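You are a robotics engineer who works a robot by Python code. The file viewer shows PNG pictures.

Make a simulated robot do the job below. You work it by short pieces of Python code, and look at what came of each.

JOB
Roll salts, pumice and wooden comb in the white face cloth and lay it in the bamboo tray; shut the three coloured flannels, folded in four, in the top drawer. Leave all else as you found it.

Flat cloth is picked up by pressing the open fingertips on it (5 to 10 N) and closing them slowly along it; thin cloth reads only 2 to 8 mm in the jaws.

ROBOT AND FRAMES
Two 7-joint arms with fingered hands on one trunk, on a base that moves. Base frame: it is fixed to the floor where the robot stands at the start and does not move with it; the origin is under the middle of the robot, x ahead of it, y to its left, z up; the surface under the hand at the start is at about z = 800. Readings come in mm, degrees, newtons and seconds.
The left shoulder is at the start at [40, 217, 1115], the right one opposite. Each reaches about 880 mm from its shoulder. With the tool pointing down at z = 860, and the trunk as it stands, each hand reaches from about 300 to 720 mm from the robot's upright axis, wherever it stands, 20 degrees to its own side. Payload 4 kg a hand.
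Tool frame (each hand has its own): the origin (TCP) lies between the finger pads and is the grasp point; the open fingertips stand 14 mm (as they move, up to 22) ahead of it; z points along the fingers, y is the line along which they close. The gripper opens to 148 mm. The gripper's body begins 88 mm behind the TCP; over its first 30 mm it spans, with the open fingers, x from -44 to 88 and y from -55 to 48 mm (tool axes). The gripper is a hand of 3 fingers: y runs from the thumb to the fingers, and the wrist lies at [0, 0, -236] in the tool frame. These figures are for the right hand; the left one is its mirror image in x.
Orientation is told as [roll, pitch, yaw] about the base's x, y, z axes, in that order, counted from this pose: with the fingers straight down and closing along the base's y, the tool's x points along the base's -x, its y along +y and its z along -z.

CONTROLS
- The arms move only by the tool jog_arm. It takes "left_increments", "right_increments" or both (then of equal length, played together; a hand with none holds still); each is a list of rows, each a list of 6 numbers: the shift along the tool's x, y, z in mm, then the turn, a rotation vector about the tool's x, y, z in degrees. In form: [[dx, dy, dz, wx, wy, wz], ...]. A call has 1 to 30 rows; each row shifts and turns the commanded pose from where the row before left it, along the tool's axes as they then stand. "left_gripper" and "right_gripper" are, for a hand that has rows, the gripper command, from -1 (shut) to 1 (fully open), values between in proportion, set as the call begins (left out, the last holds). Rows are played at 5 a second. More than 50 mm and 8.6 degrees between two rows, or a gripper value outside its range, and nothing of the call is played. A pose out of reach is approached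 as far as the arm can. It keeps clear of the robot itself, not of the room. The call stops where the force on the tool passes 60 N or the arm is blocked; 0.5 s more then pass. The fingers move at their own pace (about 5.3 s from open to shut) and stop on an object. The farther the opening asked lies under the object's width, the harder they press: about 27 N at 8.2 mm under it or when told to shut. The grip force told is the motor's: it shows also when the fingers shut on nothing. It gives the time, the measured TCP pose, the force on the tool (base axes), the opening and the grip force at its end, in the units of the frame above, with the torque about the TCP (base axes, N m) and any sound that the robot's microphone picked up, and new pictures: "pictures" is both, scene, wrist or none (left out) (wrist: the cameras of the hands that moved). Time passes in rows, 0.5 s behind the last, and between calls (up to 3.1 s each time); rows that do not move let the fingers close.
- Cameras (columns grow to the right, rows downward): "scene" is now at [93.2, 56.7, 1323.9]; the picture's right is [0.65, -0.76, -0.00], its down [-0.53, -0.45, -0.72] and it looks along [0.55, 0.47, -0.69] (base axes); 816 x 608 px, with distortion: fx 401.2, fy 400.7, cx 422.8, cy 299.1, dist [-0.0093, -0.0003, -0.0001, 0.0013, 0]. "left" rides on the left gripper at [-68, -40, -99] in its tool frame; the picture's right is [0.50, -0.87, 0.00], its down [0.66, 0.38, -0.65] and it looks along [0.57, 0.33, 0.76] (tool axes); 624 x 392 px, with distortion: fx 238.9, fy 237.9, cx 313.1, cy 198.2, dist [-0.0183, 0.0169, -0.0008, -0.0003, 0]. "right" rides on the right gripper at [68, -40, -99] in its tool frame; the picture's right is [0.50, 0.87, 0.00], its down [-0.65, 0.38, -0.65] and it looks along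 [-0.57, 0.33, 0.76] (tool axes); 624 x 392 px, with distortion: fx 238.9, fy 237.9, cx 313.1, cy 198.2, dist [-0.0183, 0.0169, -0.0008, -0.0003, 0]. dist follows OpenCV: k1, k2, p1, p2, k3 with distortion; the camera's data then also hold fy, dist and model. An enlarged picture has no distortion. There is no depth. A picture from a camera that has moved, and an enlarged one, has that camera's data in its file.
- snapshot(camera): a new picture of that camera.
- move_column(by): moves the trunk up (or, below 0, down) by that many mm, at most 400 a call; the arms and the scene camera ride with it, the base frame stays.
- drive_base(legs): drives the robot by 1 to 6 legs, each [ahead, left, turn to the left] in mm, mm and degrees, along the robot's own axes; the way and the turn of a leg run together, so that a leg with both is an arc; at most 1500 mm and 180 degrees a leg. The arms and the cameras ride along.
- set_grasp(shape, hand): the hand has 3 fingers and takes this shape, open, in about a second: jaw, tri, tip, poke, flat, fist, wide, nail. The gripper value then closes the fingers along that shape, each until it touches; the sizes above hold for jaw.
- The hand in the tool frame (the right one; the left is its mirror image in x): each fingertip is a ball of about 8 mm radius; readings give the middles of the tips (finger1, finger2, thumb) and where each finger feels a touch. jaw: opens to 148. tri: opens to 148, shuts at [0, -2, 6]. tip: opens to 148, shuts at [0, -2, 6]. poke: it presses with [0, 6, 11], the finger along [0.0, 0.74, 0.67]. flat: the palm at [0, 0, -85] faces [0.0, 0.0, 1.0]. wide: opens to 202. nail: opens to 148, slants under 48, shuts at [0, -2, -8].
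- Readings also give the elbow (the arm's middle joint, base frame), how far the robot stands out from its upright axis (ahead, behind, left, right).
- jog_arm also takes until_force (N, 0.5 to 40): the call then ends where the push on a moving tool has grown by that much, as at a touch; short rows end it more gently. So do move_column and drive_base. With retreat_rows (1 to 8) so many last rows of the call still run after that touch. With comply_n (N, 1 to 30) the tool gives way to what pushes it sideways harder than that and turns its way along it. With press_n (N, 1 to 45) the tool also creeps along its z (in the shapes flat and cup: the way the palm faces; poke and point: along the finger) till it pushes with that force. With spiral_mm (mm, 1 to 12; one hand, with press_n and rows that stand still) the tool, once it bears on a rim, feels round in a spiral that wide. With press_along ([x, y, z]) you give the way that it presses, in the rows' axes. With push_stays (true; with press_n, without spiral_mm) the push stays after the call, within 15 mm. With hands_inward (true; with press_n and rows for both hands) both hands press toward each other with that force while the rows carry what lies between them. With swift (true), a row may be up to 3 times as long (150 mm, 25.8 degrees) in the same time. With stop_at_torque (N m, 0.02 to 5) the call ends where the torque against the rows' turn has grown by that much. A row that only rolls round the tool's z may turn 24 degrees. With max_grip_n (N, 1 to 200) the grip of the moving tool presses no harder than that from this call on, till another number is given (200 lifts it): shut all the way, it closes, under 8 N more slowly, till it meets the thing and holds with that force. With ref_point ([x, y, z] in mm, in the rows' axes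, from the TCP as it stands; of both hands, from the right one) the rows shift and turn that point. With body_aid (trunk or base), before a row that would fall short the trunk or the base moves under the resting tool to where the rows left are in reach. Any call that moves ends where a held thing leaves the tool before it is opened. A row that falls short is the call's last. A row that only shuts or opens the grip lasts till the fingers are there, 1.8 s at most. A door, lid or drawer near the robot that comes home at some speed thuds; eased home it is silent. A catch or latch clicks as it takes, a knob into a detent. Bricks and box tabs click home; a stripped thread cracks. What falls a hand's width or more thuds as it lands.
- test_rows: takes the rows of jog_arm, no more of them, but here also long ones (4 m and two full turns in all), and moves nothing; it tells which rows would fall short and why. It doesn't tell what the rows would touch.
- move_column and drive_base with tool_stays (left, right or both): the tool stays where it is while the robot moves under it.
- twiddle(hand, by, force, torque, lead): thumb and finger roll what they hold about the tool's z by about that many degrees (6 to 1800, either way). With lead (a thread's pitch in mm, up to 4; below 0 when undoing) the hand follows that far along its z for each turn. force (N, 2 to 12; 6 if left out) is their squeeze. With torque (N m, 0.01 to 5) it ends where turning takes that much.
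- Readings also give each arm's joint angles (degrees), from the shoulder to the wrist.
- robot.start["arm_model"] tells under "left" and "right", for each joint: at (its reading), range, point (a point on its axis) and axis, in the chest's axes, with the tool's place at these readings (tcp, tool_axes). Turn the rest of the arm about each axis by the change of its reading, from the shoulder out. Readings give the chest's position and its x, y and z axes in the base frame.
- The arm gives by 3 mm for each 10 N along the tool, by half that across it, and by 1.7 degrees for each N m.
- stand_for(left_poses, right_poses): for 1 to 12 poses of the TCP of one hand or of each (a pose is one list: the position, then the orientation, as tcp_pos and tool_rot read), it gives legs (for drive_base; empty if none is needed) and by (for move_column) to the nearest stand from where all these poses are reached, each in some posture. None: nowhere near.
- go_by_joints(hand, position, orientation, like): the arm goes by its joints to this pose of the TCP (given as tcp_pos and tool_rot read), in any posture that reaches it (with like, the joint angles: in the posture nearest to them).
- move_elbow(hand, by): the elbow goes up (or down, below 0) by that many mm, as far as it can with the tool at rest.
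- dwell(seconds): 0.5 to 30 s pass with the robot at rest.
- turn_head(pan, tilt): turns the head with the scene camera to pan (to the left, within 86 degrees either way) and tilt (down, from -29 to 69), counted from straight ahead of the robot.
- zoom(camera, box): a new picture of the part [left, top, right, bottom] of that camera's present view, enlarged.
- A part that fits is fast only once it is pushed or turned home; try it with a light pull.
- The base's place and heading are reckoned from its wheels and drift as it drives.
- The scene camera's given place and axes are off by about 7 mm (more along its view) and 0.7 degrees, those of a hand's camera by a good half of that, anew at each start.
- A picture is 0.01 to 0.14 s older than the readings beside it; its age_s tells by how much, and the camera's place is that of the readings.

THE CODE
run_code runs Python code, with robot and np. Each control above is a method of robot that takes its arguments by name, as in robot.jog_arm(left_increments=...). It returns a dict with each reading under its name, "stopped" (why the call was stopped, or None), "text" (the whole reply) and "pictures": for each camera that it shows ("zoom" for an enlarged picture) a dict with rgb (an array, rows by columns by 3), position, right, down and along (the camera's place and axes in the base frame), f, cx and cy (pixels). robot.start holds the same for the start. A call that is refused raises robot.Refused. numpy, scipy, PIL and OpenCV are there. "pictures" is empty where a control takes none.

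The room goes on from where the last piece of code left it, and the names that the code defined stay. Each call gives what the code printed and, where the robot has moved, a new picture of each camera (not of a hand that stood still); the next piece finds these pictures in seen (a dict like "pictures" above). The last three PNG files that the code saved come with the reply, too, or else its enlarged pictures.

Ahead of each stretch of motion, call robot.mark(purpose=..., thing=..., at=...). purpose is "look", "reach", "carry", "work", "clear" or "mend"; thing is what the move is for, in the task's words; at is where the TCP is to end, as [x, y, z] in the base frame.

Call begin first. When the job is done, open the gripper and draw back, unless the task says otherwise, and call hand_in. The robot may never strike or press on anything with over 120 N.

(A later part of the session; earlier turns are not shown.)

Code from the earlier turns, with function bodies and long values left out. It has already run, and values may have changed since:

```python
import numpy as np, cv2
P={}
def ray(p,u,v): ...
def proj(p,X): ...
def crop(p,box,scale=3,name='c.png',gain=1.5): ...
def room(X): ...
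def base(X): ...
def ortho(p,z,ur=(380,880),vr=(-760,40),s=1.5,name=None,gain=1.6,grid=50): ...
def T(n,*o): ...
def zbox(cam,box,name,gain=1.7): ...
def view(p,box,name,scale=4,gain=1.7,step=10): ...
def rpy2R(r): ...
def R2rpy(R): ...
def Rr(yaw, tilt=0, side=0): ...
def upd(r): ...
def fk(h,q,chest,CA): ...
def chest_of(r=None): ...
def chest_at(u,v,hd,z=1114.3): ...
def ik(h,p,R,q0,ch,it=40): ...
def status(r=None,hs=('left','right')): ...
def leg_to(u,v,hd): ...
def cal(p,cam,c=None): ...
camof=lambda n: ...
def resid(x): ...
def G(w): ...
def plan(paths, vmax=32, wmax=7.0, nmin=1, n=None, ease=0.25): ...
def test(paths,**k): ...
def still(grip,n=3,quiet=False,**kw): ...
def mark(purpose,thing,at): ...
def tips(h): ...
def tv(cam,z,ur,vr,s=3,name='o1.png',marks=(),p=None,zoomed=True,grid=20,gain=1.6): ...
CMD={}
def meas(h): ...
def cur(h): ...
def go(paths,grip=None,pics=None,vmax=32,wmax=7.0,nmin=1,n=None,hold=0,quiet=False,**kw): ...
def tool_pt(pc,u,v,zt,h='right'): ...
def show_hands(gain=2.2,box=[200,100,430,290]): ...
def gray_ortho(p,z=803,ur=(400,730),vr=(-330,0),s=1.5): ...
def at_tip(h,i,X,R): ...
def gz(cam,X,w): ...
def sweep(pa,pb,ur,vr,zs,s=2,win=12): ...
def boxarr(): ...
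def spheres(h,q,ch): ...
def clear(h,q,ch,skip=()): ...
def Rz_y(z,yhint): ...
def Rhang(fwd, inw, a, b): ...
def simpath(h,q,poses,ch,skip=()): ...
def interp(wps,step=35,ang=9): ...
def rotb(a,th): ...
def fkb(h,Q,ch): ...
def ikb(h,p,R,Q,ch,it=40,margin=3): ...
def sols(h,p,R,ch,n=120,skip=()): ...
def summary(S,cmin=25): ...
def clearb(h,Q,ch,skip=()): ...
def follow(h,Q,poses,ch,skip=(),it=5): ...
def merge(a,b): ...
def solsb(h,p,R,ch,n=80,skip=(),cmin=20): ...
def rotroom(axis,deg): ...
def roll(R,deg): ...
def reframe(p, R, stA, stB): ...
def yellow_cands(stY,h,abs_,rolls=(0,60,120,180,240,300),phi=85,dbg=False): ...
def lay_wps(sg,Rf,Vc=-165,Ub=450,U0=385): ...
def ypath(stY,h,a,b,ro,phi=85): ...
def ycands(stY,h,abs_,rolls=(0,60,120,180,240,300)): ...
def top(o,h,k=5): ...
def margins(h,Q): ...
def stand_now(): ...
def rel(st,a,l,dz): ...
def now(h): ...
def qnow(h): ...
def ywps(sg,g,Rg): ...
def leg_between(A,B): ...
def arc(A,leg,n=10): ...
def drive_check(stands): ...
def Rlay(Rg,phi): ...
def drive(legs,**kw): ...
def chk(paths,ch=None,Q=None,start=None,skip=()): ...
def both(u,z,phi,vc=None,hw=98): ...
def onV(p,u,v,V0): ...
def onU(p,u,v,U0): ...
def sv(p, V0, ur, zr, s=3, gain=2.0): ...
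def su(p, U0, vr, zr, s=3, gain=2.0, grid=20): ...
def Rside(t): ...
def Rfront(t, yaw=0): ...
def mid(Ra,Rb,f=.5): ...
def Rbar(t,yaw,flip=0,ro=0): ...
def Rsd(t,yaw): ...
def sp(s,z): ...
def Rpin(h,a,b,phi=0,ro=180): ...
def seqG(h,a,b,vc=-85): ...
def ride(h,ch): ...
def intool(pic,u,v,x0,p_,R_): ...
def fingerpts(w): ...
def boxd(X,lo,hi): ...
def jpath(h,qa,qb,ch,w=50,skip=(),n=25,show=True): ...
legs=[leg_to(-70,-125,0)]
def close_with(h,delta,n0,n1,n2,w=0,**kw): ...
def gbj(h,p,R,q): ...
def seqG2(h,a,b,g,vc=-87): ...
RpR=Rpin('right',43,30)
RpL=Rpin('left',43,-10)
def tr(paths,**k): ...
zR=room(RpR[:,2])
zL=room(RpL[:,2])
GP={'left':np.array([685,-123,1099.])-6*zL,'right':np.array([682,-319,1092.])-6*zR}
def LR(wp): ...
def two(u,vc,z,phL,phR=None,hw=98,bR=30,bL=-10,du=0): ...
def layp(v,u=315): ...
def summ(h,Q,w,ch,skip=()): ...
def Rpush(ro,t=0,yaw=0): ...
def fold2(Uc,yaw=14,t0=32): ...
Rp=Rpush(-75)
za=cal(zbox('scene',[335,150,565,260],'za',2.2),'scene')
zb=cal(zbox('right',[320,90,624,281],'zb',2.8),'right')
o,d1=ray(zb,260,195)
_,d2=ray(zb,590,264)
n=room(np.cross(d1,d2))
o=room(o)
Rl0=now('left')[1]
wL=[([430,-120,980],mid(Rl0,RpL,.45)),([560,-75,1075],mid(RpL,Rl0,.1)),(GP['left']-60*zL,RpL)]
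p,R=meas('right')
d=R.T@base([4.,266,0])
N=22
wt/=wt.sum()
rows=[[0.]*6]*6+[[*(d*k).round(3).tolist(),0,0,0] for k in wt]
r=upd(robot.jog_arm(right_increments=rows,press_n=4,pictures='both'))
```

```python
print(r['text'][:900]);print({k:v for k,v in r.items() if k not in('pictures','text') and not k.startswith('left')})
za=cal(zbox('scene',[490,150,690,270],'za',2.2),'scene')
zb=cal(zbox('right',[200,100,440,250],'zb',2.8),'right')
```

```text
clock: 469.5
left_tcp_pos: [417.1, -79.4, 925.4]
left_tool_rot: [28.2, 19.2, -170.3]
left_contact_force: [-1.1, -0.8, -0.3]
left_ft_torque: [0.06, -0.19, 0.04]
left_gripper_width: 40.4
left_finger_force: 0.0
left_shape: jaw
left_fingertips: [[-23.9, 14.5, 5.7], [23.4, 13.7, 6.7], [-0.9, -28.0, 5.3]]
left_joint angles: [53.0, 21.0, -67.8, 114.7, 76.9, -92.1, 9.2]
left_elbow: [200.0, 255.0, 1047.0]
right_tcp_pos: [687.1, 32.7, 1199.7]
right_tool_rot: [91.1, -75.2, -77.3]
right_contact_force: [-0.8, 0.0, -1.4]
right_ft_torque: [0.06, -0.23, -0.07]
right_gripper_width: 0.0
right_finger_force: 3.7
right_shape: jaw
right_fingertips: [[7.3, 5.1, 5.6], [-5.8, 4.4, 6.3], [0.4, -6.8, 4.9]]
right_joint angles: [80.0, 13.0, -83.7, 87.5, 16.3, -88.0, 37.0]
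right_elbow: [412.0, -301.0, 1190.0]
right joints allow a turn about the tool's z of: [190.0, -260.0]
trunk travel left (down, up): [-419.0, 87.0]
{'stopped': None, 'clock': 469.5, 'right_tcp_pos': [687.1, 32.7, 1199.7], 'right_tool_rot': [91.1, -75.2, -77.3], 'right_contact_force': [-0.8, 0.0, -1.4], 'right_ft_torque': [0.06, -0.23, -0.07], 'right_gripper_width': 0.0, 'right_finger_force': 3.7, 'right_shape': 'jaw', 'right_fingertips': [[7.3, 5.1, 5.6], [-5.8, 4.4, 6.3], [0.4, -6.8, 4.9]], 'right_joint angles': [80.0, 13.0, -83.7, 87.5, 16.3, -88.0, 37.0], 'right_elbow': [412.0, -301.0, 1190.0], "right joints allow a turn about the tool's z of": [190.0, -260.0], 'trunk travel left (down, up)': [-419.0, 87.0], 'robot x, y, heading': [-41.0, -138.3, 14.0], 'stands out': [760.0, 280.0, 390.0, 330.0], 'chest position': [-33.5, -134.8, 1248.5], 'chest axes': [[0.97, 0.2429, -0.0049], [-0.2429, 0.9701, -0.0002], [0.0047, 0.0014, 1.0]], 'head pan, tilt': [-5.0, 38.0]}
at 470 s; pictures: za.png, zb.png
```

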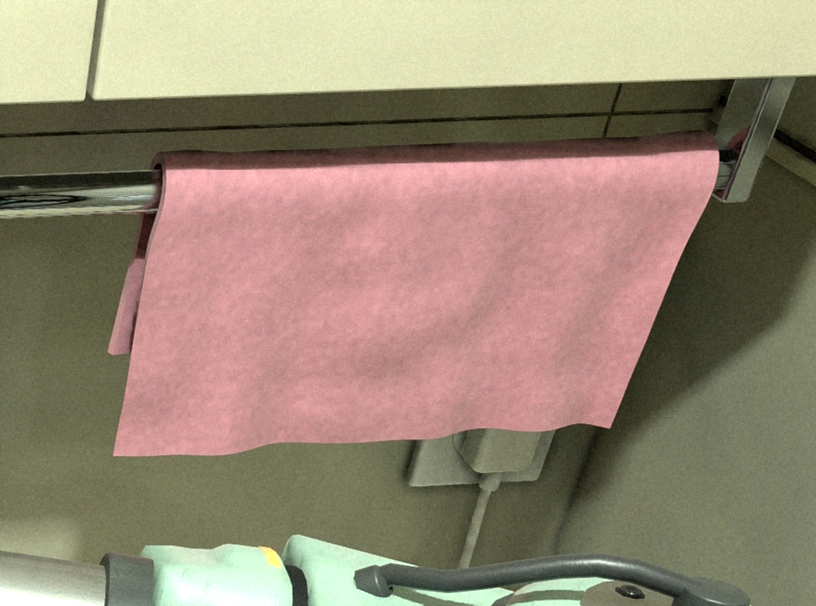

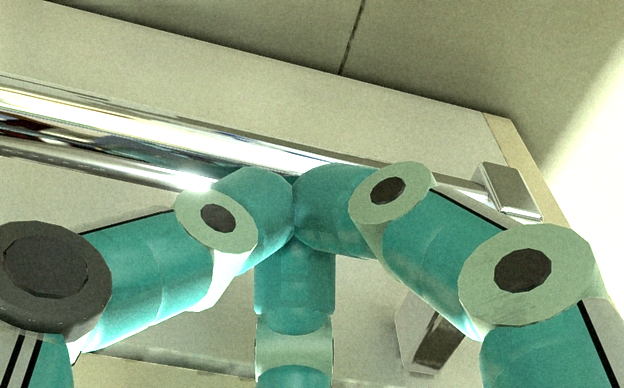

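```python
Rs=Rpin('left',60,-12);zs=room(Rs[:,2]);cS=np.array([690,-399,1146.]);gS=cS-6*zs
Rl0=now('left')[1]
wR=[([635,-170,1185],Rp),([590,-300,1090],mid(Rp,RpR,.5)),([555,-385,1015],RpR)]
chk({'right':wR},skip=('rail',))
wL=[([500,-200,1040],mid(Rl0,Rs,.55)),(gS-65*zs,Rs),(gS,Rs),(gS+[5,270,0],Rs),(gS+[-25,315,0],Rs),(GP['left']-45*zL,RpL),(GP['left'],RpL)]
chk({'left':wL},skip=('rail',))
F=fingerpts(76)*[-1,1,1,1];print((gS+room(F[:,:3]@Rs.T)).round(),gS+room(Rs@[-68,-40,-103]))
```

```text
right [ 635 -170 1185] {'err': 0, 'cl': 80, 'lim': 39, 'jump': 6, 'tot': 12} [ 76.  20. -83.  99.  17. -94.  39.] elb [ 314. -436. 1170.]
right [ 590 -300 1090] {'err': 0, 'cl': 81, 'lim': 37, 'jump': 15, 'tot': 54} [ 65.  48. -91. 104. -37. -54.  66.] elb [ 210. -590. 1135.]
right [ 555 -385 1015] {'err': 0, 'cl': 61, 'lim': 31, 'jump': 21, 'tot': 79} [  54.   51.  -92.   74. -100.  -65.  141.] elb [ 172. -605. 1099.]
left [ 500 -200 1040] {'err': 0, 'cl': 136, 'lim': 31, 'jump': 10, 'tot': 46} [ 56.  21. -59. 106.  63. -66. -36.] elb [ 269.  200. 1066.]
left [ 654. -339. 1159.] {'err': 0, 'cl': 51, 'lim': 17, 'jump': 25, 'tot': 88} [  74.   -6.  -58.   47.   98.  -31. -124.] elb [ 321.   34. 1163.]
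left [ 687. -394. 1147.] {'err': 48, 'cl': 43, 'lim': 0, 'jump': 23, 'tot': 46} [  81.  -23.  -32.    2.  118.  -39. -170.] elb [ 299.  -63. 1222.]
left [ 692. -124. 1147.] {'err': 24, 'cl': 35, 'lim': 5, 'jump': 21, 'tot': 59} [  68.   13.  -40.   51.  115.  -54. -137.] elb [ 312.  155. 1134.]
left [ 662.  -79. 1147.] {'err': 0, 'cl': 43, 'lim': 38, 'jump': 7, 'tot': 14} [  63.   21.  -40.   64.  115.  -54. -131.] elb [ 290.  210. 1114.]
left [ 648.  -89. 1105.] {'err': 0, 'cl': 85, 'lim': 48, 'jump': 31, 'tot': 50} [ 53.  25. -47.  85.  65. -29. -94.] elb [ 256.  227. 1062.]
left [ 681. -119. 1100.] {'err': 0, 'cl': 75, 'lim': 42, 'jump': 6, 'tot': 12} [  58.   19.  -51.   73.   69.  -25. -102.] elb [ 279.  191. 1078.]
[[ 730. -377. 1151.]
 [ 731. -352. 1156.]
 [ 723. -312. 1165.]
 [ 670. -402. 1105.]
 [ 654. -385. 1097.]
 [ 628. -352. 1091.]
 [ 670. -419. 1183.]
 [ 654. -406. 1197.]
 [ 628. -378. 1215.]] [ 670.1 -273.  1103.3]
at 470 s; pictures: none, as the robot has not moved
```

```python
for a,b in[(45,90),(45,75),(50,75),(45,60)]:
    Rs=Rpin('right',a,b);zs=room(Rs[:,2]);cS=np.array([689,-440,1152.]);gS=cS-6*zs
    w=[([630,-170,1180],Rp),([590,-330,1090],mid(Rp,Rs,.55)),(gS+[-65,0,-65],Rs),(gS+[0,0,-62],Rs),(gS,Rs),(gS+[5,260,0],Rs),(gS+[5,260,-62],Rs),(gS+[-60,230,-70],Rs),(GP['right']-55*zR,RpR)]
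    print(a,b,zs);chk({'right':w},skip=('rail',))
F=fingerpts(80);Rs=Rpin('right',45,75);gS=cS-6*room(Rs[:,2]);print((gS+room(F[:,:3]@Rs.T)).round(),gS+room(Rs@[68,-40,-103]))
```

```text
45 90 [0.7 0.  0.7]
right [ 630 -170 1180] {'err': 0, 'cl': 84, 'lim': 40, 'jump': 7, 'tot': 13} [ 76.  20. -83. 100.  16. -95.  39.] elb [ 312. -437. 1166.]
right [ 590 -330 1090] {'err': 0, 'cl': 110, 'lim': 39, 'jump': 16, 'tot': 75} [ 51.  42. -80.  95. -52. -69. 107.] elb [ 200. -561. 1071.]
right [ 620. -440. 1083.] {'err': 34, 'cl': 54, 'lim': 0, 'jump': 15, 'tot': 69} [ 46.  32. -67.  57. -79. -83. 172.] elb [ 210. -511. 1033.]
right [ 685. -440. 1086.] {'err': 117, 'cl': 42, 'lim': 0, 'jump': 27, 'tot': 41} [ 56.  15. -66.  16. -88. -86. 172.] elb [ 275. -409. 1060.]
right [ 685. -440. 1148.] {'err': 72, 'cl': 63, 'lim': 0, 'jump': 18, 'tot': 28} [ 55.  27. -63.  44. -87. -73. 172.] elb [ 255. -479. 1069.]
right [ 690. -180. 1148.] {'err': 27, 'cl': 57, 'lim': 0, 'jump': 7, 'tot': 31} [ 58.  -2. -62.  32. -85. -77. 168.] elb [ 284. -297. 1066.]
right [ 690. -180. 1086.] {'err': 71, 'cl': 54, 'lim': 0, 'jump': 16, 'tot': 30} [ 59. -13. -60.   2. -91. -89. 172.] elb [ 275. -230. 1079.]
right [ 625. -210. 1078.] {'err': 34, 'cl': 49, 'lim': 0, 'jump': 21, 'tot': 49} [ 44.   7. -59.  51. -88. -80. 163.] elb [ 235. -355.  998.]
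right [ 637. -355. 1071.] {'err': 0, 'cl': 51, 'lim': 13, 'jump': 6, 'tot': 37} [  60.   43.  -85.   63. -110.  -54.  148.] elb [ 221. -564. 1108.]
45 75 [0.7 0.2 0.7]
right [ 630 -170 1180] {'err': 0, 'cl': 84, 'lim': 40, 'jump': 7, 'tot': 13} [ 76.  20. -83. 100.  16. -95.  39.] elb [ 312. -437. 1166.]
right [ 590 -330 1090] {'err': 0, 'cl': 96, 'lim': 39, 'jump': 16, 'tot': 72} [ 54.  45. -83.  96. -53. -64. 101.] elb [ 198. -575. 1088.]
right [ 620. -441. 1083.] {'err': 27, 'cl': 60, 'lim': 0, 'jump': 20, 'tot': 72} [ 49.  36. -74.  54. -86. -82. 172.] elb [ 211. -532. 1053.]
right [ 685. -441. 1086.] {'err': 101, 'cl': 32, 'lim': 0, 'jump': 21, 'tot': 36} [ 58.  20. -75.  17. -92. -85. 172.] elb [ 271. -438. 1067.]
right [ 685. -441. 1148.] {'err': 76, 'cl': 53, 'lim': 0, 'jump': 12, 'tot': 23} [ 60.  30. -75.  40. -90. -75. 172.] elb [ 259. -498. 1091.]
right [ 690. -181. 1148.] {'err': 26, 'cl': 57, 'lim': 0, 'jump': 4, 'tot': 29} [ 59.   7. -73.  41. -84. -71. 157.] elb [ 289. -352. 1071.]
right [ 690. -181. 1086.] {'err': 9, 'cl': 57, 'lim': 0, 'jump': 12, 'tot': 20} [ 57.  -1. -73.  21. -89. -80. 172.] elb [ 280. -301. 1059.]
right [ 625. -211. 1078.] {'err': 0, 'cl': 55, 'lim': 6, 'jump': 13, 'tot': 35} [ 48.  15. -71.  56. -85. -76. 153.] elb [ 245. -404. 1017.]
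right [ 637. -355. 1071.] {'err': 0, 'cl': 62, 'lim': 22, 'jump': 6, 'tot': 29} [  64.   43.  -92.   63. -103.  -57.  147.] elb [ 227. -564. 1120.]
50 75 [0.6 0.2 0.7]
right [ 630 -170 1180] {'err': 0, 'cl': 84, 'lim': 40, 'jump': 7, 'tot': 13} [ 76.  20. -83. 100.  16. -95.  39.] elb [ 312. -437. 1166.]
right [ 590 -330 1090] {'err': 0, 'cl': 98, 'lim': 39, 'jump': 17, 'tot': 79} [ 54.  44. -83.  93. -58. -64. 106.] elb [ 198. -573. 1085.]
right [ 620. -441. 1083.] {'err': 64, 'cl': 44, 'lim': 0, 'jump': 21, 'tot': 80} [ 50.  31. -73.  42. -88. -90. 172.] elb [ 226. -504. 1047.]
right [ 685. -441. 1086.] {'err': 123, 'cl': 23, 'lim': 0, 'jump': 26, 'tot': 30} [ 57.  18. -73.  13. -94. -93. 172.] elb [ 273. -425. 1063.]
right [ 685. -441. 1148.] {'err': 105, 'cl': 49, 'lim': 0, 'jump': 15, 'tot': 23} [ 61.  21. -73.  19. -94. -86. 172.] elb [ 281. -445. 1089.]
right [ 690. -181. 1148.] {'err': 74, 'cl': 46, 'lim': 0, 'jump': 8, 'tot': 36} [ 61.  -0. -73.  23. -89. -80. 172.] elb [ 293. -307. 1081.]
right [ 690. -181. 1086.] {'err': 48, 'cl': 47, 'lim': 0, 'jump': 25, 'tot': 41} [ 55.   3. -71.  32. -95. -80. 162.] elb [ 274. -332. 1045.]
right [ 625. -211. 1078.] {'err': 19, 'cl': 41, 'lim': 0, 'jump': 13, 'tot': 33} [ 48.  11. -67.  46. -94. -82. 164.] elb [ 248. -379. 1015.]
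right [ 637. -355. 1071.] {'err': 0, 'cl': 50, 'lim': 13, 'jump': 7, 'tot': 32} [  61.   43.  -87.   63. -108.  -55.  148.] elb [ 223. -564. 1111.]
45 60 [0.7 0.4 0.6]
right [ 630 -170 1180] {'err': 0, 'cl': 84, 'lim': 40, 'jump': 7, 'tot': 13} [ 76.  20. -83. 100.  16. -95.  39.] elb [ 312. -437. 1166.]
right [ 590 -330 1090] {'err': 0, 'cl': 83, 'lim': 38, 'jump': 15, 'tot': 71} [ 57.  47. -85.  97. -53. -58.  94.] elb [ 196. -588. 1104.]
right [ 620. -442. 1083.] {'err': 14, 'cl': 47, 'lim': 0, 'jump': 21, 'tot': 78} [ 53.  40. -80.  53. -93. -79. 172.] elb [ 211. -553. 1076.]
right [ 685. -442. 1086.] {'err': 113, 'cl': 46, 'lim': 0, 'jump': 31, 'tot': 47} [ 60.  19. -82.   6. -97. -90. 172.] elb [ 280. -430. 1078.]
right [ 685. -442. 1148.] {'err': 98, 'cl': 64, 'lim': 0, 'jump': 23, 'tot': 31} [ 64.  33. -85.  37. -95. -75. 172.] elb [ 261. -514. 1113.]
right [ 690. -182. 1148.] {'err': 19, 'cl': 60, 'lim': 0, 'jump': 6, 'tot': 36} [ 63.  14. -82.  50. -85. -63. 146.] elb [ 293. -400. 1089.]
right [ 690. -182. 1086.] {'err': 0, 'cl': 60, 'lim': 10, 'jump': 12, 'tot': 20} [ 59.   6. -83.  29. -89. -73. 162.] elb [ 287. -347. 1066.]
right [ 625. -212. 1078.] {'err': 0, 'cl': 72, 'lim': 19, 'jump': 15, 'tot': 33} [ 53.  22. -81.  62. -85. -70. 143.] elb [ 251. -449. 1043.]
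right [ 637. -355. 1071.] {'err': 0, 'cl': 81, 'lim': 26, 'jump': 5, 'tot': 22} [  65.   43.  -96.   63. -100.  -59.  146.] elb [ 231. -564. 1126.]
[[ 723. -449. 1119.]
 [ 717. -455. 1096.]
 [ 699. -465. 1059.]
 [ 672. -395. 1158.]
 [ 653. -387. 1145.]
 [ 619. -382. 1119.]
 [ 672. -476. 1179.]
 [ 653. -489. 1172.]
 [ 619. -507. 1153.]] [ 640.2 -401.6 1032.6]
at 470 s; pictures: none, as the robot has not moved
```

```python
print(onU(za,113,456,682),onU(za,611,428,677))
def best(h,w,ch,skip=('rail','dfloor'),n=150,k=3,label=''):
    Q=solsb(h,*w[0],ch,n,skip=skip,cmin=15)
    if not len(Q): print(label,'none');return None
    Q2,d=follow(h,Q,interp(w),ch,skip,it=4)
    ok=np.where((d['err']<4))[0]
    sc=np.minimum(d['cl'][ok],45)+np.minimum(d['lim'][ok],12)*2
    print(label,len(Q),len(ok))
    for i in ok[np.argsort(-sc)][:k]:print('    ',Q[i].round(),Q2[i].round(),'lim',round(d['lim'][i]),'cl',round(d['cl'][i]),'jump',round(d['jump'][i]),'elb',room(fkb(h,Q[i:i+1],ch)[2][0,3]).round())
    return Q[ok[np.argsort(-sc)]]
wpk=[two(683,-221,1096,0),two(605,-212,1090,24),two(545,-165,1065,50,58),two(440,-110,1042,66,82),two(356,-87,1028,76,96),two(350,-87,988,76,96),two(450,-87,948,72,88),two(585,-87,893,70,82),two(440,-84,832,90,92)]
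W=LR(wpk)
Rs=Rpin('left',50,-15);zs=room(Rs[:,2]);cS=np.array([691,-397,1148.]);gS=cS-6*zs
for (u0,v0,zc) in[(-60,-190,1248),(-60,-190,1190),(-55,-175,1248)]:
    ch=chest_at(u0,v0,0,zc);print('==',u0,v0,zc)
    best('left',[(gS-60*zs,Rs),(gS,Rs),(gS+[5,270,15],Rs),(gS+[-30,315,0],Rs),(GP['left']-45*zL,RpL)]+W['left'],ch,label='left')
    best('right',W['right'],ch,label='right')
```

```text
[ 682.  -373.  1077.8] [ 677.  -611.5 1080.9]
== -60 -190 1248
left 58 36
     [  84.   10.  -88.   73. -152.   20.  127.] [  69.   45. -101.   70.  -64.   68.   63.] lim 18 cl 30 jump 22 elb [ 344.   60. 1213.]
     [  84.   10.  -89.   73. -153.   20.  130.] [  71.   44. -105.   70.  -60.   66.   61.] lim 17 cl 30 jump 21 elb [ 344.   60. 1216.]
     [ 82.  10. -84.  73.  42. -22. -48.] [ 66.  45. -95.  70. 149. -70. -77.] lim 15 cl 30 jump 24 elb [ 343.   59. 1203.]
right 83 45
     [ 59.  32. -75.  64.  44.  39. -63.] [ 23.  14. -33. 102.  68. -87.   5.] lim 11 cl 61 jump 29 elb [ 262. -576. 1088.]
     [ 58.  32. -74.  64.  43.  39. -63.] [ 23.  14. -34. 102.  68. -87.   5.] lim 11 cl 61 jump 28 elb [ 262. -576. 1086.]
     [ 59.  32. -75.  64.  45.  40. -64.] [ 23.  14. -34. 102.  68. -87.   6.] lim 11 cl 61 jump 31 elb [ 263. -577. 1090.]
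== -60 -190 1190
left 73 47
     [  65.   -3.  -37.   73. -152.   56.   64.] [  43.   40.  -38.   78. -119.  108.   67.] lim 11 cl 30 jump 12 elb [ 322.  -12. 1062.]
     [  65.   -4.  -36.   73. -152.   56.   62.] [  42.   39.  -37.   78. -121.  109.   67.] lim 11 cl 30 jump 12 elb [ 320.  -16. 1060.]
     [  64.   -5.  -34.   73. -153.   58.   61.] [  42.   38.  -35.   78. -123.  111.   66.] lim 10 cl 30 jump 12 elb [ 318.  -21. 1057.]
right 80 48
     [ 53.  31. -52.  72.  19.  21. -40.] [ 44.  29. -60. 108.  72. -72.  25.] lim 10 cl 45 jump 17 elb [ 251. -575. 1010.]
     [ 54.  32. -56.  72.  28.  23. -46.] [ 39.  27. -53. 108.  73. -78.  23.] lim 10 cl 59 jump 17 elb [ 253. -580. 1019.]
     [ 57.  34. -63.  72.  39.  25. -55.] [ 34.  22. -45. 108.  73. -86.  20.] lim 10 cl 61 jump 23 elb [ 257. -587. 1033.]
== -55 -175 1248
left 55 29
     [  57.   -8.  -31.   72. -156.   54.   56.] [  37.   33.  -32.   73. -128.  108.   62.] lim 7 cl 30 jump 13 elb [ 301.  -26. 1074.]
     [  55.  -12.  -25.   72. -159.   58.   49.] [  35.   30.  -26.   73. -136.  114.   58.] lim 4 cl 30 jump 13 elb [ 292.  -45. 1068.]
     [  60.   -4.  -40.   72. -152.   48.   65.] [  40.   37.  -43.   73. -117.   99.   66.] lim 11 cl 17 jump 13 elb [ 312.   -1. 1088.]
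right 93 49
     [  37.    7.    2.   65.  122.  -50. -146.] [ 23.  17. -34. 103.  69. -86.   6.] lim 10 cl 61 jump 32 elb [ 230. -435.  980.]
     [ 59.  34. -76.  65.  44.  41. -63.] [ 23.  18. -35. 103.  69. -86.   6.] lim 10 cl 61 jump 32 elb [ 262. -573. 1092.]
     [  37.    5.    6.   65.  119.  -52. -144.] [ 21.  15. -31. 103.  69. -89.   4.] lim 10 cl 61 jump 29 elb [ 231. -426.  979.]
at 470 s; pictures: none, as the robot has not moved
```

```python
ch=chest_at(-60,-190,0,1248);sh=np.array([13,-66,0])
pL0,Rl0=ride('left',ch)
wL=[([510,-265,1050],mid(Rl0,Rs,.55)),(gS-62*zs,Rs),(gS,Rs),(gS+[5,270,15],Rs),(gS+[-30,315,0],Rs),(GP['left']-45*zL,RpL)]+W['left']
chk({'left':wL},ch=ch,start={'left':(pL0,Rl0)},skip=('rail',))
wait=np.array([560,-385,1020.])
Qs=solsb('right',wait,RpR,ch,200)
Q2,d=follow('right',Qs,interp([(wait,RpR),(GP['right']-55*zR,RpR)]+W['right']),ch,('rail',),it=4)
ok=np.where((d['err']<4)&(d['cl']>35)&(d['lim']>6))[0]
Qr,_=follow('right',np.atleast_2d(qnow('right')),interp([now('right'),([625,-150,1190],Rp)]),chest_of())
dist=np.abs(Qs-Qr).max(1)
for i in ok[np.argsort(dist[ok])][:10]:print(Qs[i].round(),Q2[i].round(),round(d['lim'][i]),round(d['cl'][i]),round(d['jump'][i]),round(dist[i]),np.round(jpath('right',Qr[0],Qs[i],chest_of(),w=0,show=False)))
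```

```text
left [ 510 -265 1050] {'err': 0, 'cl': 155, 'lim': 29, 'jump': 8, 'tot': 34} [ 58.  20. -61. 110.  58. -75. -25.] elb [ 289.  126. 1077.]
left [ 647. -347. 1161.] {'err': 0, 'cl': 68, 'lim': 30, 'jump': 10, 'tot': 46} [ 72.   7. -65.  73.  53. -33. -71.] elb [ 332.   46. 1147.]
left [ 687. -393. 1149.] {'err': 0, 'cl': 44, 'lim': 20, 'jump': 13, 'tot': 23} [ 78.  -3. -74.  50.  69. -19. -89.] elb [ 338.  -21. 1183.]
left [ 692. -123. 1164.] {'err': 0, 'cl': 30, 'lim': 25, 'jump': 8, 'tot': 52} [  74.   31.  -66.   71.  111.  -29. -125.] elb [ 300.  189. 1172.]
left [ 657.  -78. 1149.] {'err': 0, 'cl': 48, 'lim': 48, 'jump': 5, 'tot': 10} [  70.   39.  -66.   81.  112.  -28. -124.] elb [ 267.  238. 1161.]
left [ 648.  -89. 1105.] {'err': 0, 'cl': 91, 'lim': 56, 'jump': 28, 'tot': 40} [ 62.  39. -65.  87.  71. -14. -93.] elb [ 252.  237. 1120.]
left [ 679. -119. 1097.] {'err': 0, 'cl': 77, 'lim': 56, 'jump': 5, 'tot': 9} [  67.   33.  -73.   78.   78.   -8. -101.] elb [ 280.  204. 1133.]
left [ 601. -110. 1092.] {'err': 0, 'cl': 96, 'lim': 48, 'jump': 16, 'tot': 37} [ 65.  40. -63.  96.  79. -42. -64.] elb [ 258.  240. 1138.]
left [ 543.  -63. 1069.] {'err': 0, 'cl': 68, 'lim': 47, 'jump': 10, 'tot': 30} [ 72.  47. -68.  96. 109. -60. -57.] elb [ 242.  274. 1177.]
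left [ 439.   -8. 1046.] {'err': 0, 'cl': 25, 'lim': 36, 'jump': 4, 'tot': 15} [ 71.  60. -71. 108. 124. -67. -51.] elb [ 181.  329. 1192.]
left [ 356.   15. 1032.] {'err': 0, 'cl': 21, 'lim': 26, 'jump': 3, 'tot': 10} [ 70.  69. -73. 118. 130. -69. -47.] elb [ 131.  358. 1203.]
left [350.  15. 992.] {'err': 0, 'cl': 21, 'lim': 26, 'jump': 3, 'tot': 5} [ 64.  69. -74. 118. 126. -64. -51.] elb [ 126.  358. 1188.]
left [449.  15. 952.] {'err': 0, 'cl': 10, 'lim': 32, 'jump': 6, 'tot': 22} [ 63.  57. -73.  95. 127. -66. -64.] elb [ 185.  317. 1155.]
left [584.  15. 897.] {'err': 0, 'cl': 36, 'lim': 28, 'jump': 14, 'tot': 49} [ 65.  33. -70.  46. 136. -80. -86.] elb [ 279.  200. 1124.]
left [441.  18. 836.] {'err': 0, 'cl': 73, 'lim': 25, 'jump': 7, 'tot': 24} [ 57.  45. -76.  70. 139. -79. -69.] elb [ 219.  263. 1101.]
[ 24.  38. -37.  83.   5.  34. -43.] [ 43.  30. -68. 102.  66. -59.  20.] 11 36 17 131 [78. 44.]
[ 25.  39. -39.  83.   9.  34. -46.] [ 41.  29. -64. 102.  66. -62.  18.] 11 42 17 132 [78. 44.]
[ 27.  40. -44.  83.  16.  36. -52.] [ 37.  27. -58. 102.  67. -67.  16.] 11 53 17 133 [78. 44.]
[ 31.  43. -52.  83.  26.  39. -61.] [ 30.  22. -47. 102.  68. -75.  11.] 11 44 18 136 [78. 44.]
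[ 32.  44. -54.  83.  29.  40. -63.] [ 29.  21. -45. 102.  68. -78.  10.] 11 42 19 137 [78. 45.]
[ 33.  44. -55.  83.  30.  40. -64.] [ 28.  20. -44. 102.  68. -79.  10.] 11 40 20 138 [78. 45.]
[ 33.  44. -56.  83.  31.  41. -65.] [ 28.  20. -43. 102.  68. -79.   9.] 11 40 21 138 [78. 45.]
[ 34.  44. -57.  83.  32.  41. -66.] [ 28.  20. -42. 102.  68. -80.   9.] 11 39 21 138 [78. 45.]
[  17.   11.    7.   83.  130.  -54. -146.] [ 23.  14. -33. 102.  68. -88.   5.] 11 61 34 185 [69. 47.]
[  17.   12.    6.   83.  131.  -53. -147.] [ 23.  15. -34. 102.  68. -87.   6.] 11 61 36 186 [71. 47.]
at 470 s; pictures: none, as the robot has not moved
```

```python
mark('mend','pink flannel',wait)
r=go({'right':[([625,-150,1190],Rp)]},grip={'right':58},vmax=24,quiet=True)
Qw,e=ikb('right',base(wait-sh),RpR,np.array([[27,40,-44,83,16,36,-52.]]),chest_of());print(Qw.round(),e)
print(jpath('right',np.ravel(qnow('right')),Qw[0],chest_of(),w=58,show=False))
r=gbj('right',wait-sh,RpR,Qw[0])
legs=[leg_to(-60,-190,0)];print(legs)
r=drive(legs);status()
P['s_p']=ps=cal(r['pictures']['scene'],'scene')
za=cal(zbox('scene',[440,150,660,282],'za',2.2),'scene')
```

```text
[[ 27.  41. -44.  83.  16.  36. -52.]] [0.]
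(np.float64(79.87306599667386), np.float64(41.1375268066545))
Traceback (most recent call last):
  File "code195", line 5, in <module>
    r=gbj('right',wait-sh,RpR,Qw[0])
  File "code142", line 7, in gbj
    r=upd(robot.go_by_joints(hand=h,position=base(p).round(1).tolist(),orientation=list(map(float,R2rpy(R))),like=[float(x) for x in np.round(q,1)]));CMD.pop(h,None);status(r,[h]);return r
          ~~~~~~~~~~~~~~~~~~^^^^^^^^^^^^^^^^^^^^^^^^^^^^^^^^^^^^^^^^^^^^^^^^^^^^^^^^^^^^^^^^^^^^^^^^^^^^^^^^^^^^^^^^^^^^^^^^^^^^^^^^^^^^^^^^^^^^^^^^
Refused: it found no way there; nothing moved
at 472 s; pictures: scene, right
```

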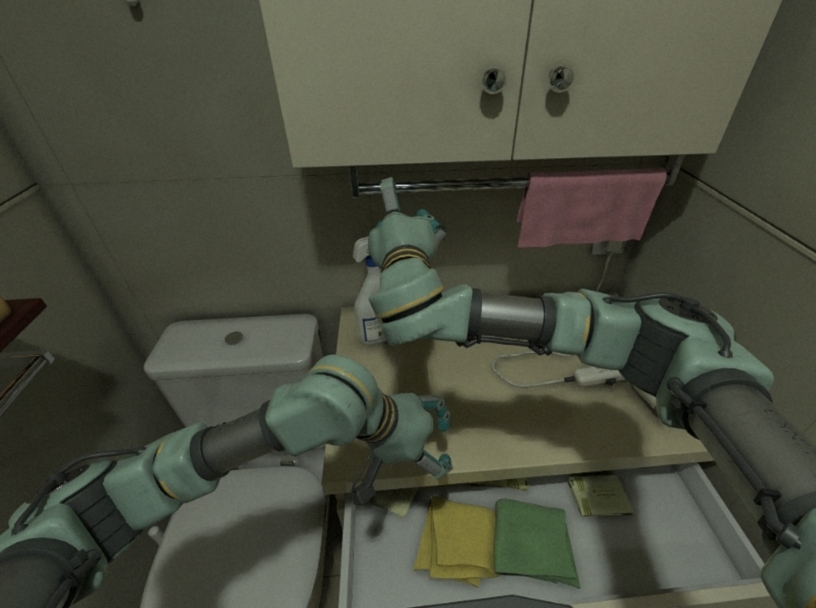

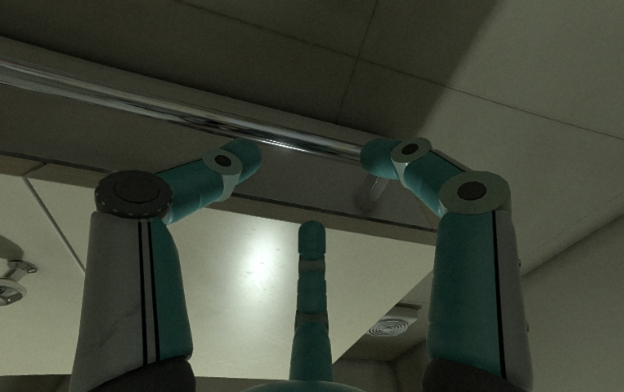

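```python
jpath('right',np.ravel(qnow('right')),Qw[0],chest_of(),w=58)
# by rows instead: which postures do different ways end in?
for via,f,ex in[([590,-250,1090],.5,0),([560,-260,1050],.5,25),([560,-260,1050],.5,-25),([540,-280,1030],.3,0)]:
    Rm=rotroom([0,0,1],ex)@mid(Rp,RpR,f)
    Q,d=follow('right',np.atleast_2d(qnow('right')),interp([now('right'),(via,Rm),(wait-sh,RpR)]),chest_of())
    Q2,d2=follow('right',Q,interp([(wait,RpR),(GP['right']-55*zR,RpR)]+W['right']),ch,('rail',))
    print(via,f,ex,Q.round(),{k:round(float(v[0])) for k,v in d.items()},Q2.round(),{k:round(float(v[0])) for k,v in d2.items()})
```

```text
arm [108, 103, 101, 102, 107, 113, 120, 127, 132, 134, 136, 140, 141, 132, 124, 117, 111, 105, 100, 96, 92, 90, 88, 86, 80] 
fingers [48, 47, 42, 41, 48, 59, 68, 77, 78, 79, 81, 84, 88, 92, 97, 104, 112, 121, 132, 144, 156, 154, 153, 153, 153] 
 [[620.0, -151.0, 1194.0], [633.0, -147.0, 1114.0], [630.0, -147.0, 1056.0], [619.0, -160.0, 1023.0], [602.0, -193.0, 1009.0], [579.0, -246.0, 1010.0], [547.0, -319.0, 1020.0]]
[590, -250, 1090] 0.5 0 [[ 55.  48. -94.  83. -92. -61. 126.]] {'err': 0, 'cl': 79, 'lim': 37, 'jump': 18, 'tot': 120} [[  82.   25. -126.  102.   30.  -24.   72.]] {'err': 0, 'cl': 13, 'lim': 11, 'jump': 23, 'tot': 256}
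[560, -260, 1050] 0.5 25 [[  48.   48.  -82.   83. -101.  -54.  127.]] {'err': 0, 'cl': 77, 'lim': 36, 'jump': 37, 'tot': 149} [[  79.   27. -122.  102.   36.  -26.   64.]] {'err': 0, 'cl': 12, 'lim': 11, 'jump': 33, 'tot': 277}
[560, -260, 1050] 0.5 -25 [[  64.   47. -110.   83.  -80.  -70.  126.]] {'err': 0, 'cl': 80, 'lim': 37, 'jump': 17, 'tot': 106} [[  86.   22. -133.  102.   17.  -22.   89.]] {'err': 0, 'cl': 22, 'lim': 9, 'jump': 16, 'tot': 229}
[540, -280, 1030] 0.3 0 [[  59.   48. -101.   83.  -87.  -64.  126.]] {'err': 0, 'cl': 75, 'lim': 31, 'jump': 20, 'tot': 114} [[  83.   24. -129.  102.   25.  -23.   79.]] {'err': 0, 'cl': 16, 'lim': 11, 'jump': 19, 'tot': 245}
at 472 s; pictures: none, as the robot has not moved
```

```python
via=[585,-325,1110]
Qv=chk({'right':[(via,Rp)]})['right']
print(jpath('right',Qv[0],Qw[0],chest_of(),w=58))
r=go({'right':[(via,Rp)]},vmax=30,quiet=True)
r=gbj('right',wait-sh,RpR,Qw[0])
legs=[leg_to(-60,-190,0)];print(legs)
r=drive(legs);status()
P['s_p']=ps=cal(r['pictures']['scene'],'scene')
za=cal(zbox('scene',[440,150,660,282],'za',2.2),'scene')
```

```text
right [ 585 -325 1110] {'err': 0, 'cl': 96, 'lim': 29, 'jump': 5, 'tot': 27} [ 69.  45. -88. 115.   3. -84.  45.] elb [ 230. -575. 1148.]
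arm [96, 97, 98, 98, 99, 100, 101, 101, 102, 103, 103, 104, 105, 104, 100, 97, 94, 91, 89, 88, 87, 86, 86, 85, 80] 
fingers [96, 99, 105, 113, 123, 130, 137, 145, 152, 152, 151, 151, 149, 147, 145, 144, 144, 144, 145, 146, 147, 148, 150, 151, 153] 
 [[585.0, -325.0, 1110.0], [594.0, -295.0, 1048.0], [591.0, -266.0, 1007.0], [581.0, -246.0, 987.0], [571.0, -244.0, 988.0], [560.0, -267.0, 1002.0], [547.0, -319.0, 1020.0]]
(np.float64(79.87306599667386), np.float64(95.91056241497743))
Traceback (most recent call last):
  File "code197", line 5, in <module>
    r=gbj('right',wait-sh,RpR,Qw[0])
  File "code142", line 7, in gbj
    r=upd(robot.go_by_joints(hand=h,position=base(p).round(1).tolist(),orientation=list(map(float,R2rpy(R))),like=[float(x) for x in np.round(q,1)]));CMD.pop(h,None);status(r,[h]);return r
          ~~~~~~~~~~~~~~~~~~^^^^^^^^^^^^^^^^^^^^^^^^^^^^^^^^^^^^^^^^^^^^^^^^^^^^^^^^^^^^^^^^^^^^^^^^^^^^^^^^^^^^^^^^^^^^^^^^^^^^^^^^^^^^^^^^^^^^^^^^
Refused: it found no way there; nothing moved
at 474 s; pictures: scene, right
```

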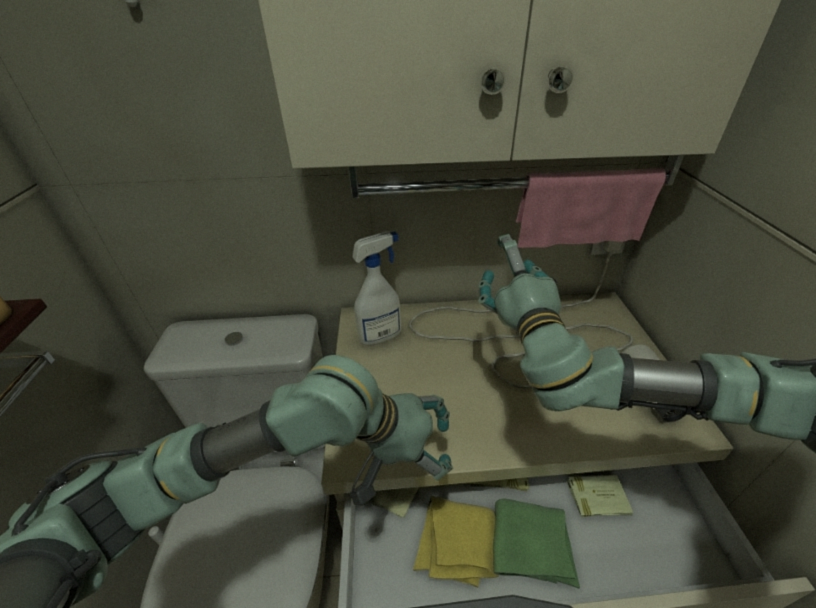

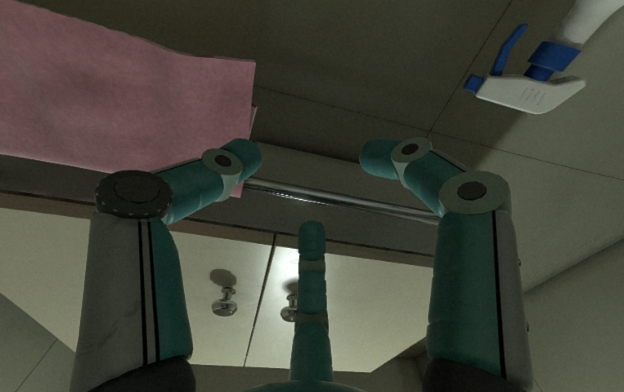

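```python
print(np.abs(rpy2R(R2rpy(RpR))-RpR).max(),R2rpy(RpR))
qa=np.ravel(qnow('right'));print(qa)
def jposes(h,qa,qb,ch,n=6):
    Q=qa+(qb-qa)*np.linspace(0,1,n+1)[1:,None];t,R,_,_=fkb(h,Q,ch);return [(room(a),b) for a,b in zip(t,R)]
for qb0 in([27,40,-44,83,16,36,-52.],[34,44,-57,83,32,41,-66.]):
    qb=ikb('right',base(wait-sh),RpR,np.array([qb0]),chest_of())[0][0]
    wj=jposes('right',qa,qb,chest_of())
    Q=chk({'right':wj})['right']
    Q2,d2=follow('right',Q,interp([(wait,RpR),(GP['right']-55*zR,RpR)]+W['right']),ch,('rail',))
    print(Q2.round(),{k:round(float(v[0])) for k,v in d2.items()},[room(R[:,2]).round(2).tolist() for p,R in wj])
```

```text
5.551115123125783e-16 [133.  -60.  -75.9]
[ 68.1  45.1 -87.8 115.3   2.3 -84.   45.3]
right [ 591. -296. 1050.] {'err': 0, 'cl': 94, 'lim': 32, 'jump': 9, 'tot': 17} [ 71.  45. -94. 110.   4. -67.  40.] elb [ 234. -575. 1156.]
right [ 588. -267. 1008.] {'err': 0, 'cl': 95, 'lim': 36, 'jump': 10, 'tot': 19} [ 72.  44. -98. 105.  -3. -47.  38.] elb [ 235. -575. 1157.]
right [ 579. -247.  988.] {'err': 0, 'cl': 93, 'lim': 42, 'jump': 9, 'tot': 19} [ 66.  45. -94.  99. -20. -29.  43.] elb [ 223. -578. 1136.]
right [ 569. -245.  989.] {'err': 0, 'cl': 90, 'lim': 47, 'jump': 19, 'tot': 34} [ 47.  44. -69.  94. -54.  -8.  53.] elb [ 182. -575. 1066.]
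right [ 560. -267. 1003.] {'err': 0, 'cl': 87, 'lim': 51, 'jump': 32, 'tot': 51} [ 22.  28. -23.  89. -69.  27.  26.] elb [ 119. -502.  957.]
right [ 547. -319. 1020.] {'err': 0, 'cl': 80, 'lim': 42, 'jump': 15, 'tot': 27} [ 16.  19.  -5.  83. -59.  43.  -1.] elb [  95. -459.  927.]
[[  79.   27. -121.  102.   37.  -26.   63.]] {'err': 0, 'cl': 12, 'lim': 11, 'jump': 38, 'tot': 300} [[0.97, 0.17, -0.17], [0.9, 0.35, -0.26], [0.82, 0.52, -0.23], [0.76, 0.64, -0.09], [0.73, 0.67, 0.11], [0.73, 0.59, 0.34]]
right [ 587. -298. 1034.] {'err': 0, 'cl': 93, 'lim': 31, 'jump': 7, 'tot': 19} [ 72.  45. -96. 110.   6. -65.  37.] elb [ 233. -577. 1159.]
right [ 576. -267.  982.] {'err': 0, 'cl': 92, 'lim': 36, 'jump': 11, 'tot': 21} [  73.   45. -101.  105.    1.  -44.   33.] elb [ 234. -577. 1162.]
right [ 561. -243.  961.] {'err': 0, 'cl': 90, 'lim': 42, 'jump': 11, 'tot': 21} [ 67.  46. -97.  99. -16. -23.  35.] elb [ 221. -581. 1138.]
right [ 551. -237.  968.] {'err': 0, 'cl': 81, 'lim': 47, 'jump': 17, 'tot': 30} [ 46.  45. -68.  94. -43.  -1.  37.] elb [ 177. -578. 1064.]
right [ 548. -261.  992.] {'err': 0, 'cl': 80, 'lim': 52, 'jump': 22, 'tot': 37} [ 25.  34. -32.  89. -53.  24.  17.] elb [ 123. -529.  976.]
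right [ 547. -319. 1020.] {'err': 0, 'cl': 80, 'lim': 46, 'jump': 12, 'tot': 23} [ 17.  23. -11.  83. -48.  39.  -6.] elb [  96. -480.  936.]
[[  76.   28. -116.  102.   43.  -28.   55.]] {'err': 0, 'cl': 12, 'lim': 11, 'jump': 25, 'tot': 277} [[0.96, 0.18, -0.23], [0.86, 0.38, -0.34], [0.76, 0.57, -0.31], [0.7, 0.7, -0.16], [0.7, 0.71, 0.08], [0.73, 0.59, 0.34]]
at 474 s; pictures: none, as the robot has not moved
```

```python
Qn,_=follow('right',np.atleast_2d(qnow('right')),interp([now('right'),(wait-sh,RpR)]),chest_of())
Qlow=ikb('right',base(wait-sh),RpR,np.array([[17,23,-11,83,-48,39,-6.]]),chest_of())[0]
cs=[np.array(w[0])+6*room(w[1][:,2]) for w in W['right']];ph=[0,24,58,82,96,96,88,82,92]
def rpath(da,db,dp):
    out=[]
    for i,c in enumerate(cs):
        R=Rpin('right',43+da[i],30+db[i],ph[i]+dp[i]);out.append((c-6*room(R[:,2]),R))
    return out
res=[]
for name,Q0 in(('nat',Qn),('low',Qlow)):
    Qp,_=follow('right',Q0,interp([(wait,RpR),(GP['right']-55*zR,RpR),W['right'][0]]),ch,('rail',));print(name,Qp.round())
    for da in(0,-10,-18):
        for db in(0,-20,15):
            for dp in(0,15):
                s=np.array([0,.7,1,1,1,1,.6,.3,0]);w=rpath(da*s,db*s,dp*s)
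                Q2,d=summ('right',Qp,w,ch,('rail',))
                if d['err']<4: res.append((d['cl'],d['lim'],d['jump'],name,da,db,dp,Q2[0].round()))
for x in sorted(res,key=lambda x:-x[0])[:14]:print(x)
```

```text
nat [[ 67.  33. -93.  64. -95. -49. 133.]]
low [[ 40.  16. -19.  64. -51.  35.  -2.]]
(37, 18, 26, 'low', -18, 15, 0, array([ 47.,  31., -74., 102.,  65., -55.,  22.]))
(32, 12, 21, 'low', -10, 15, 0, array([ 52.,  32., -82., 102.,  63., -50.,  26.]))
(30, 18, 26, 'nat', -18, 15, 0, array([ 59.,  32., -91., 102.,  60., -44.,  32.]))
(29, 31, 25, 'low', -18, 15, 15, array([ 57.,  32., -88., 102.,  61., -46.,  30.]))
(28, 31, 28, 'nat', -18, 15, 15, array([  66.,   31., -102.,  102.,   54.,  -37.,   40.]))
(26, 12, 23, 'nat', -10, 15, 0, array([  65.,   32., -100.,  102.,   56.,  -38.,   38.]))
(25, 6, 23, 'low', 0, 15, 0, array([ 60.,  32., -93., 102.,  59., -43.,  33.]))
(23, 21, 29, 'nat', -18, 0, 0, array([  70.,   31., -107.,  102.,   51.,  -34.,   44.]))
(23, 24, 23, 'low', -10, 15, 15, array([ 61.,  32., -95., 102.,  58., -42.,  34.]))
(23, 21, 27, 'low', -18, 0, 0, array([ 62.,  32., -96., 102.,  58., -41.,  35.]))
(23, 24, 27, 'low', -18, 0, 15, array([  71.,   30., -110.,  102.,   49.,  -32.,   47.]))
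(22, 24, 26, 'nat', -10, 15, 15, array([  70.,   30., -108.,  102.,   50.,  -33.,   46.]))
(21, 6, 22, 'nat', 0, 15, 0, array([  72.,   30., -110.,  102.,   49.,  -32.,   48.]))
(18, 5, 21, 'nat', 0, -20, 15, array([  89.,   18., -140.,  102.,    0.,  -21.,  110.]))
at 474 s; pictures: none, as the robot has not moved
```

```python
r=go({'right':[(wait-sh,RpR)]},vmax=24,wmax=7)
legs=[leg_to(-60,-190,0)];print(legs)
r=drive(legs);status()
P['s_p']=ps=cal(r['pictures']['scene'],'scene')
za=cal(zbox('scene',[440,150,660,282],'za',2.2),'scene')
```

```text
t 476.7 stopped: None
right tcp [ 546.9 -318.9 1019.5] z [0.73, 0.59, 0.34] y [-0.68, 0.64, 0.37] F [ 0.9 -0.4 -0.9] w 58.6 gf 0.1 elb [ 183.6 -595.6 1099. ] q [ 56.  49. -95.  85. -91. -60. 124.]
robot [ -73.4 -124.2] hd -0.1 chest z 1248.8 out [660.0, 280.0, 390.0, 540.0]
[[13.45932480242997, -65.81990711146666, 0.0799999999999998]]
t 478.7 stopped: None
left tcp [ 399.  -242.5  925.4] z [0.25, -0.49, -0.83] y [-0.22, -0.87, 0.44] F [-1.4 -0.2  0.2] w 40.4 gf 0.0 elb [ 268.8  134.6 1047. ] q [ 53.  21. -68. 114.  77. -92.   9.]
right tcp [ 561.3 -381.2 1020.5] z [0.73, 0.59, 0.34] y [-0.68, 0.63, 0.37] F [ 0.7 -0.5 -0.6] w 58.6 gf 0.0 elb [ 198.6 -659.1 1099. ] q [ 56.  49. -95.  85. -91. -60. 124.]
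robot [ -53.1 -188.4] hd 0.4 chest z 1248.8 out [660.0, 280.0, 390.0, 540.0]
at 479 s; pictures: scene, right, left, za.png
```

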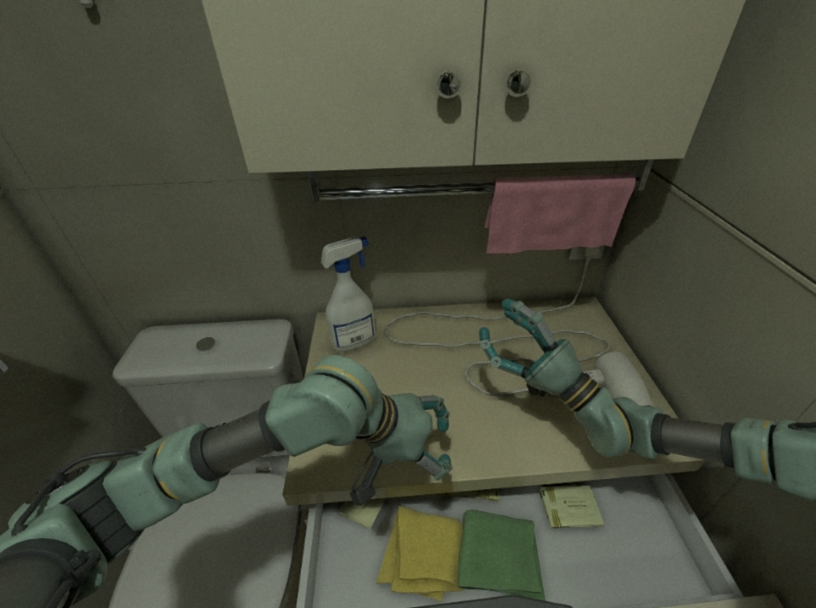

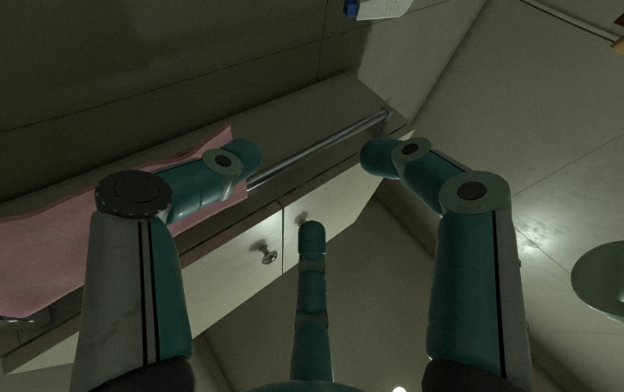

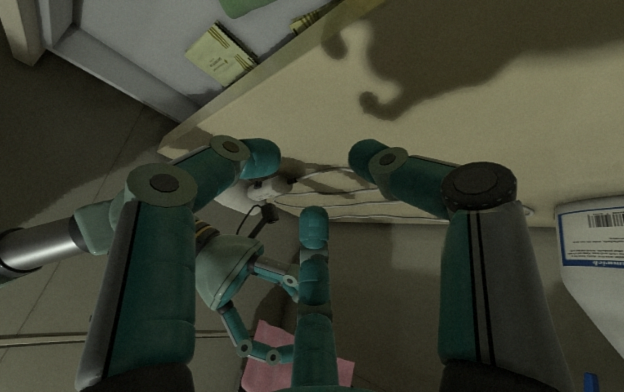

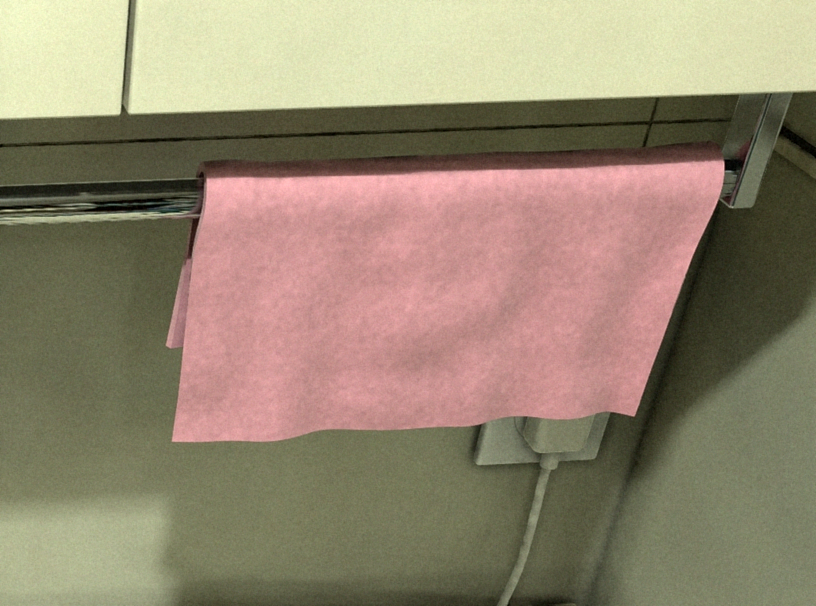

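```python
pr=cal(seen['right'],'right')
T('front left',(za,173,441),(pr,231,125))
mark('reach','pink flannel',gS)
r=upd(robot.move_elbow(hand='right',by=-140));status(r,['right'])
Rl0=now('left')[1]
wL=[([510,-262,1055],mid(Rl0,Rs,.55)),(gS-70*zs,Rs)]
chk({'left':wL},skip=('rail',));tr({'left':wL},vmax=28)
r=go({'left':wL},grip={'left':78},vmax=28,pics='both')
print(tips('left'))
zl_=cal(zbox('left',[200,60,460,300],'zl',2.4),'left')
za=cal(zbox('scene',[410,150,630,315],'za',2.2),'scene')
```

```text
front left [ 683.  -374.6 1077.7] [0.9, 0.9]
t 481.0 stopped: None
right tcp [ 561.3 -381.7 1020.1] z [0.73, 0.59, 0.34] y [-0.68, 0.63, 0.37] F [ 0.8 -0.6 -1. ] w 58.6 gf 0.0 elb [ 123.2 -610.3  981. ] q [  23.   37.  -34.   85. -162.  -32.  156.]
robot [ -53.1 -188.4] hd 0.3 chest z 1248.5 out [660.0, 280.0, 390.0, 500.0]
left [ 510 -262 1055] {'err': 0, 'cl': 155, 'lim': 30, 'jump': 8, 'tot': 34} [ 59.  20. -61. 110.  59. -75. -25.] elb [ 290.  128. 1079.]
left [ 642. -341. 1163.] {'err': 0, 'cl': 71, 'lim': 31, 'jump': 9, 'tot': 45} [ 71.   8. -64.  76.  53. -35. -70.] elb [ 331.   53. 1142.]
16 rows: every row is in reach
left 
t 485.2 stopped: None
left tcp [ 642.3 -340.8 1163.9] z [0.64, -0.74, -0.2] y [-0.77, -0.62, -0.17] F [-2.3  0.3  0.1] w 77.2 gf 0.0 elb [ 330.9   57.2 1143. ] q [ 71.   8. -64.  78.  51. -36. -68.]
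robot [ -53.1 -188.4] hd 0.3 chest z 1248.5 out [750.0, 280.0, 320.0, 500.0]
[[ 627.5 -349.1 1120.3]
 [ 628.  -370.6 1197. ]
 [ 682.6 -316.4 1170.8]]
at 485 s; pictures: scene, left, zl.png, za.png
```

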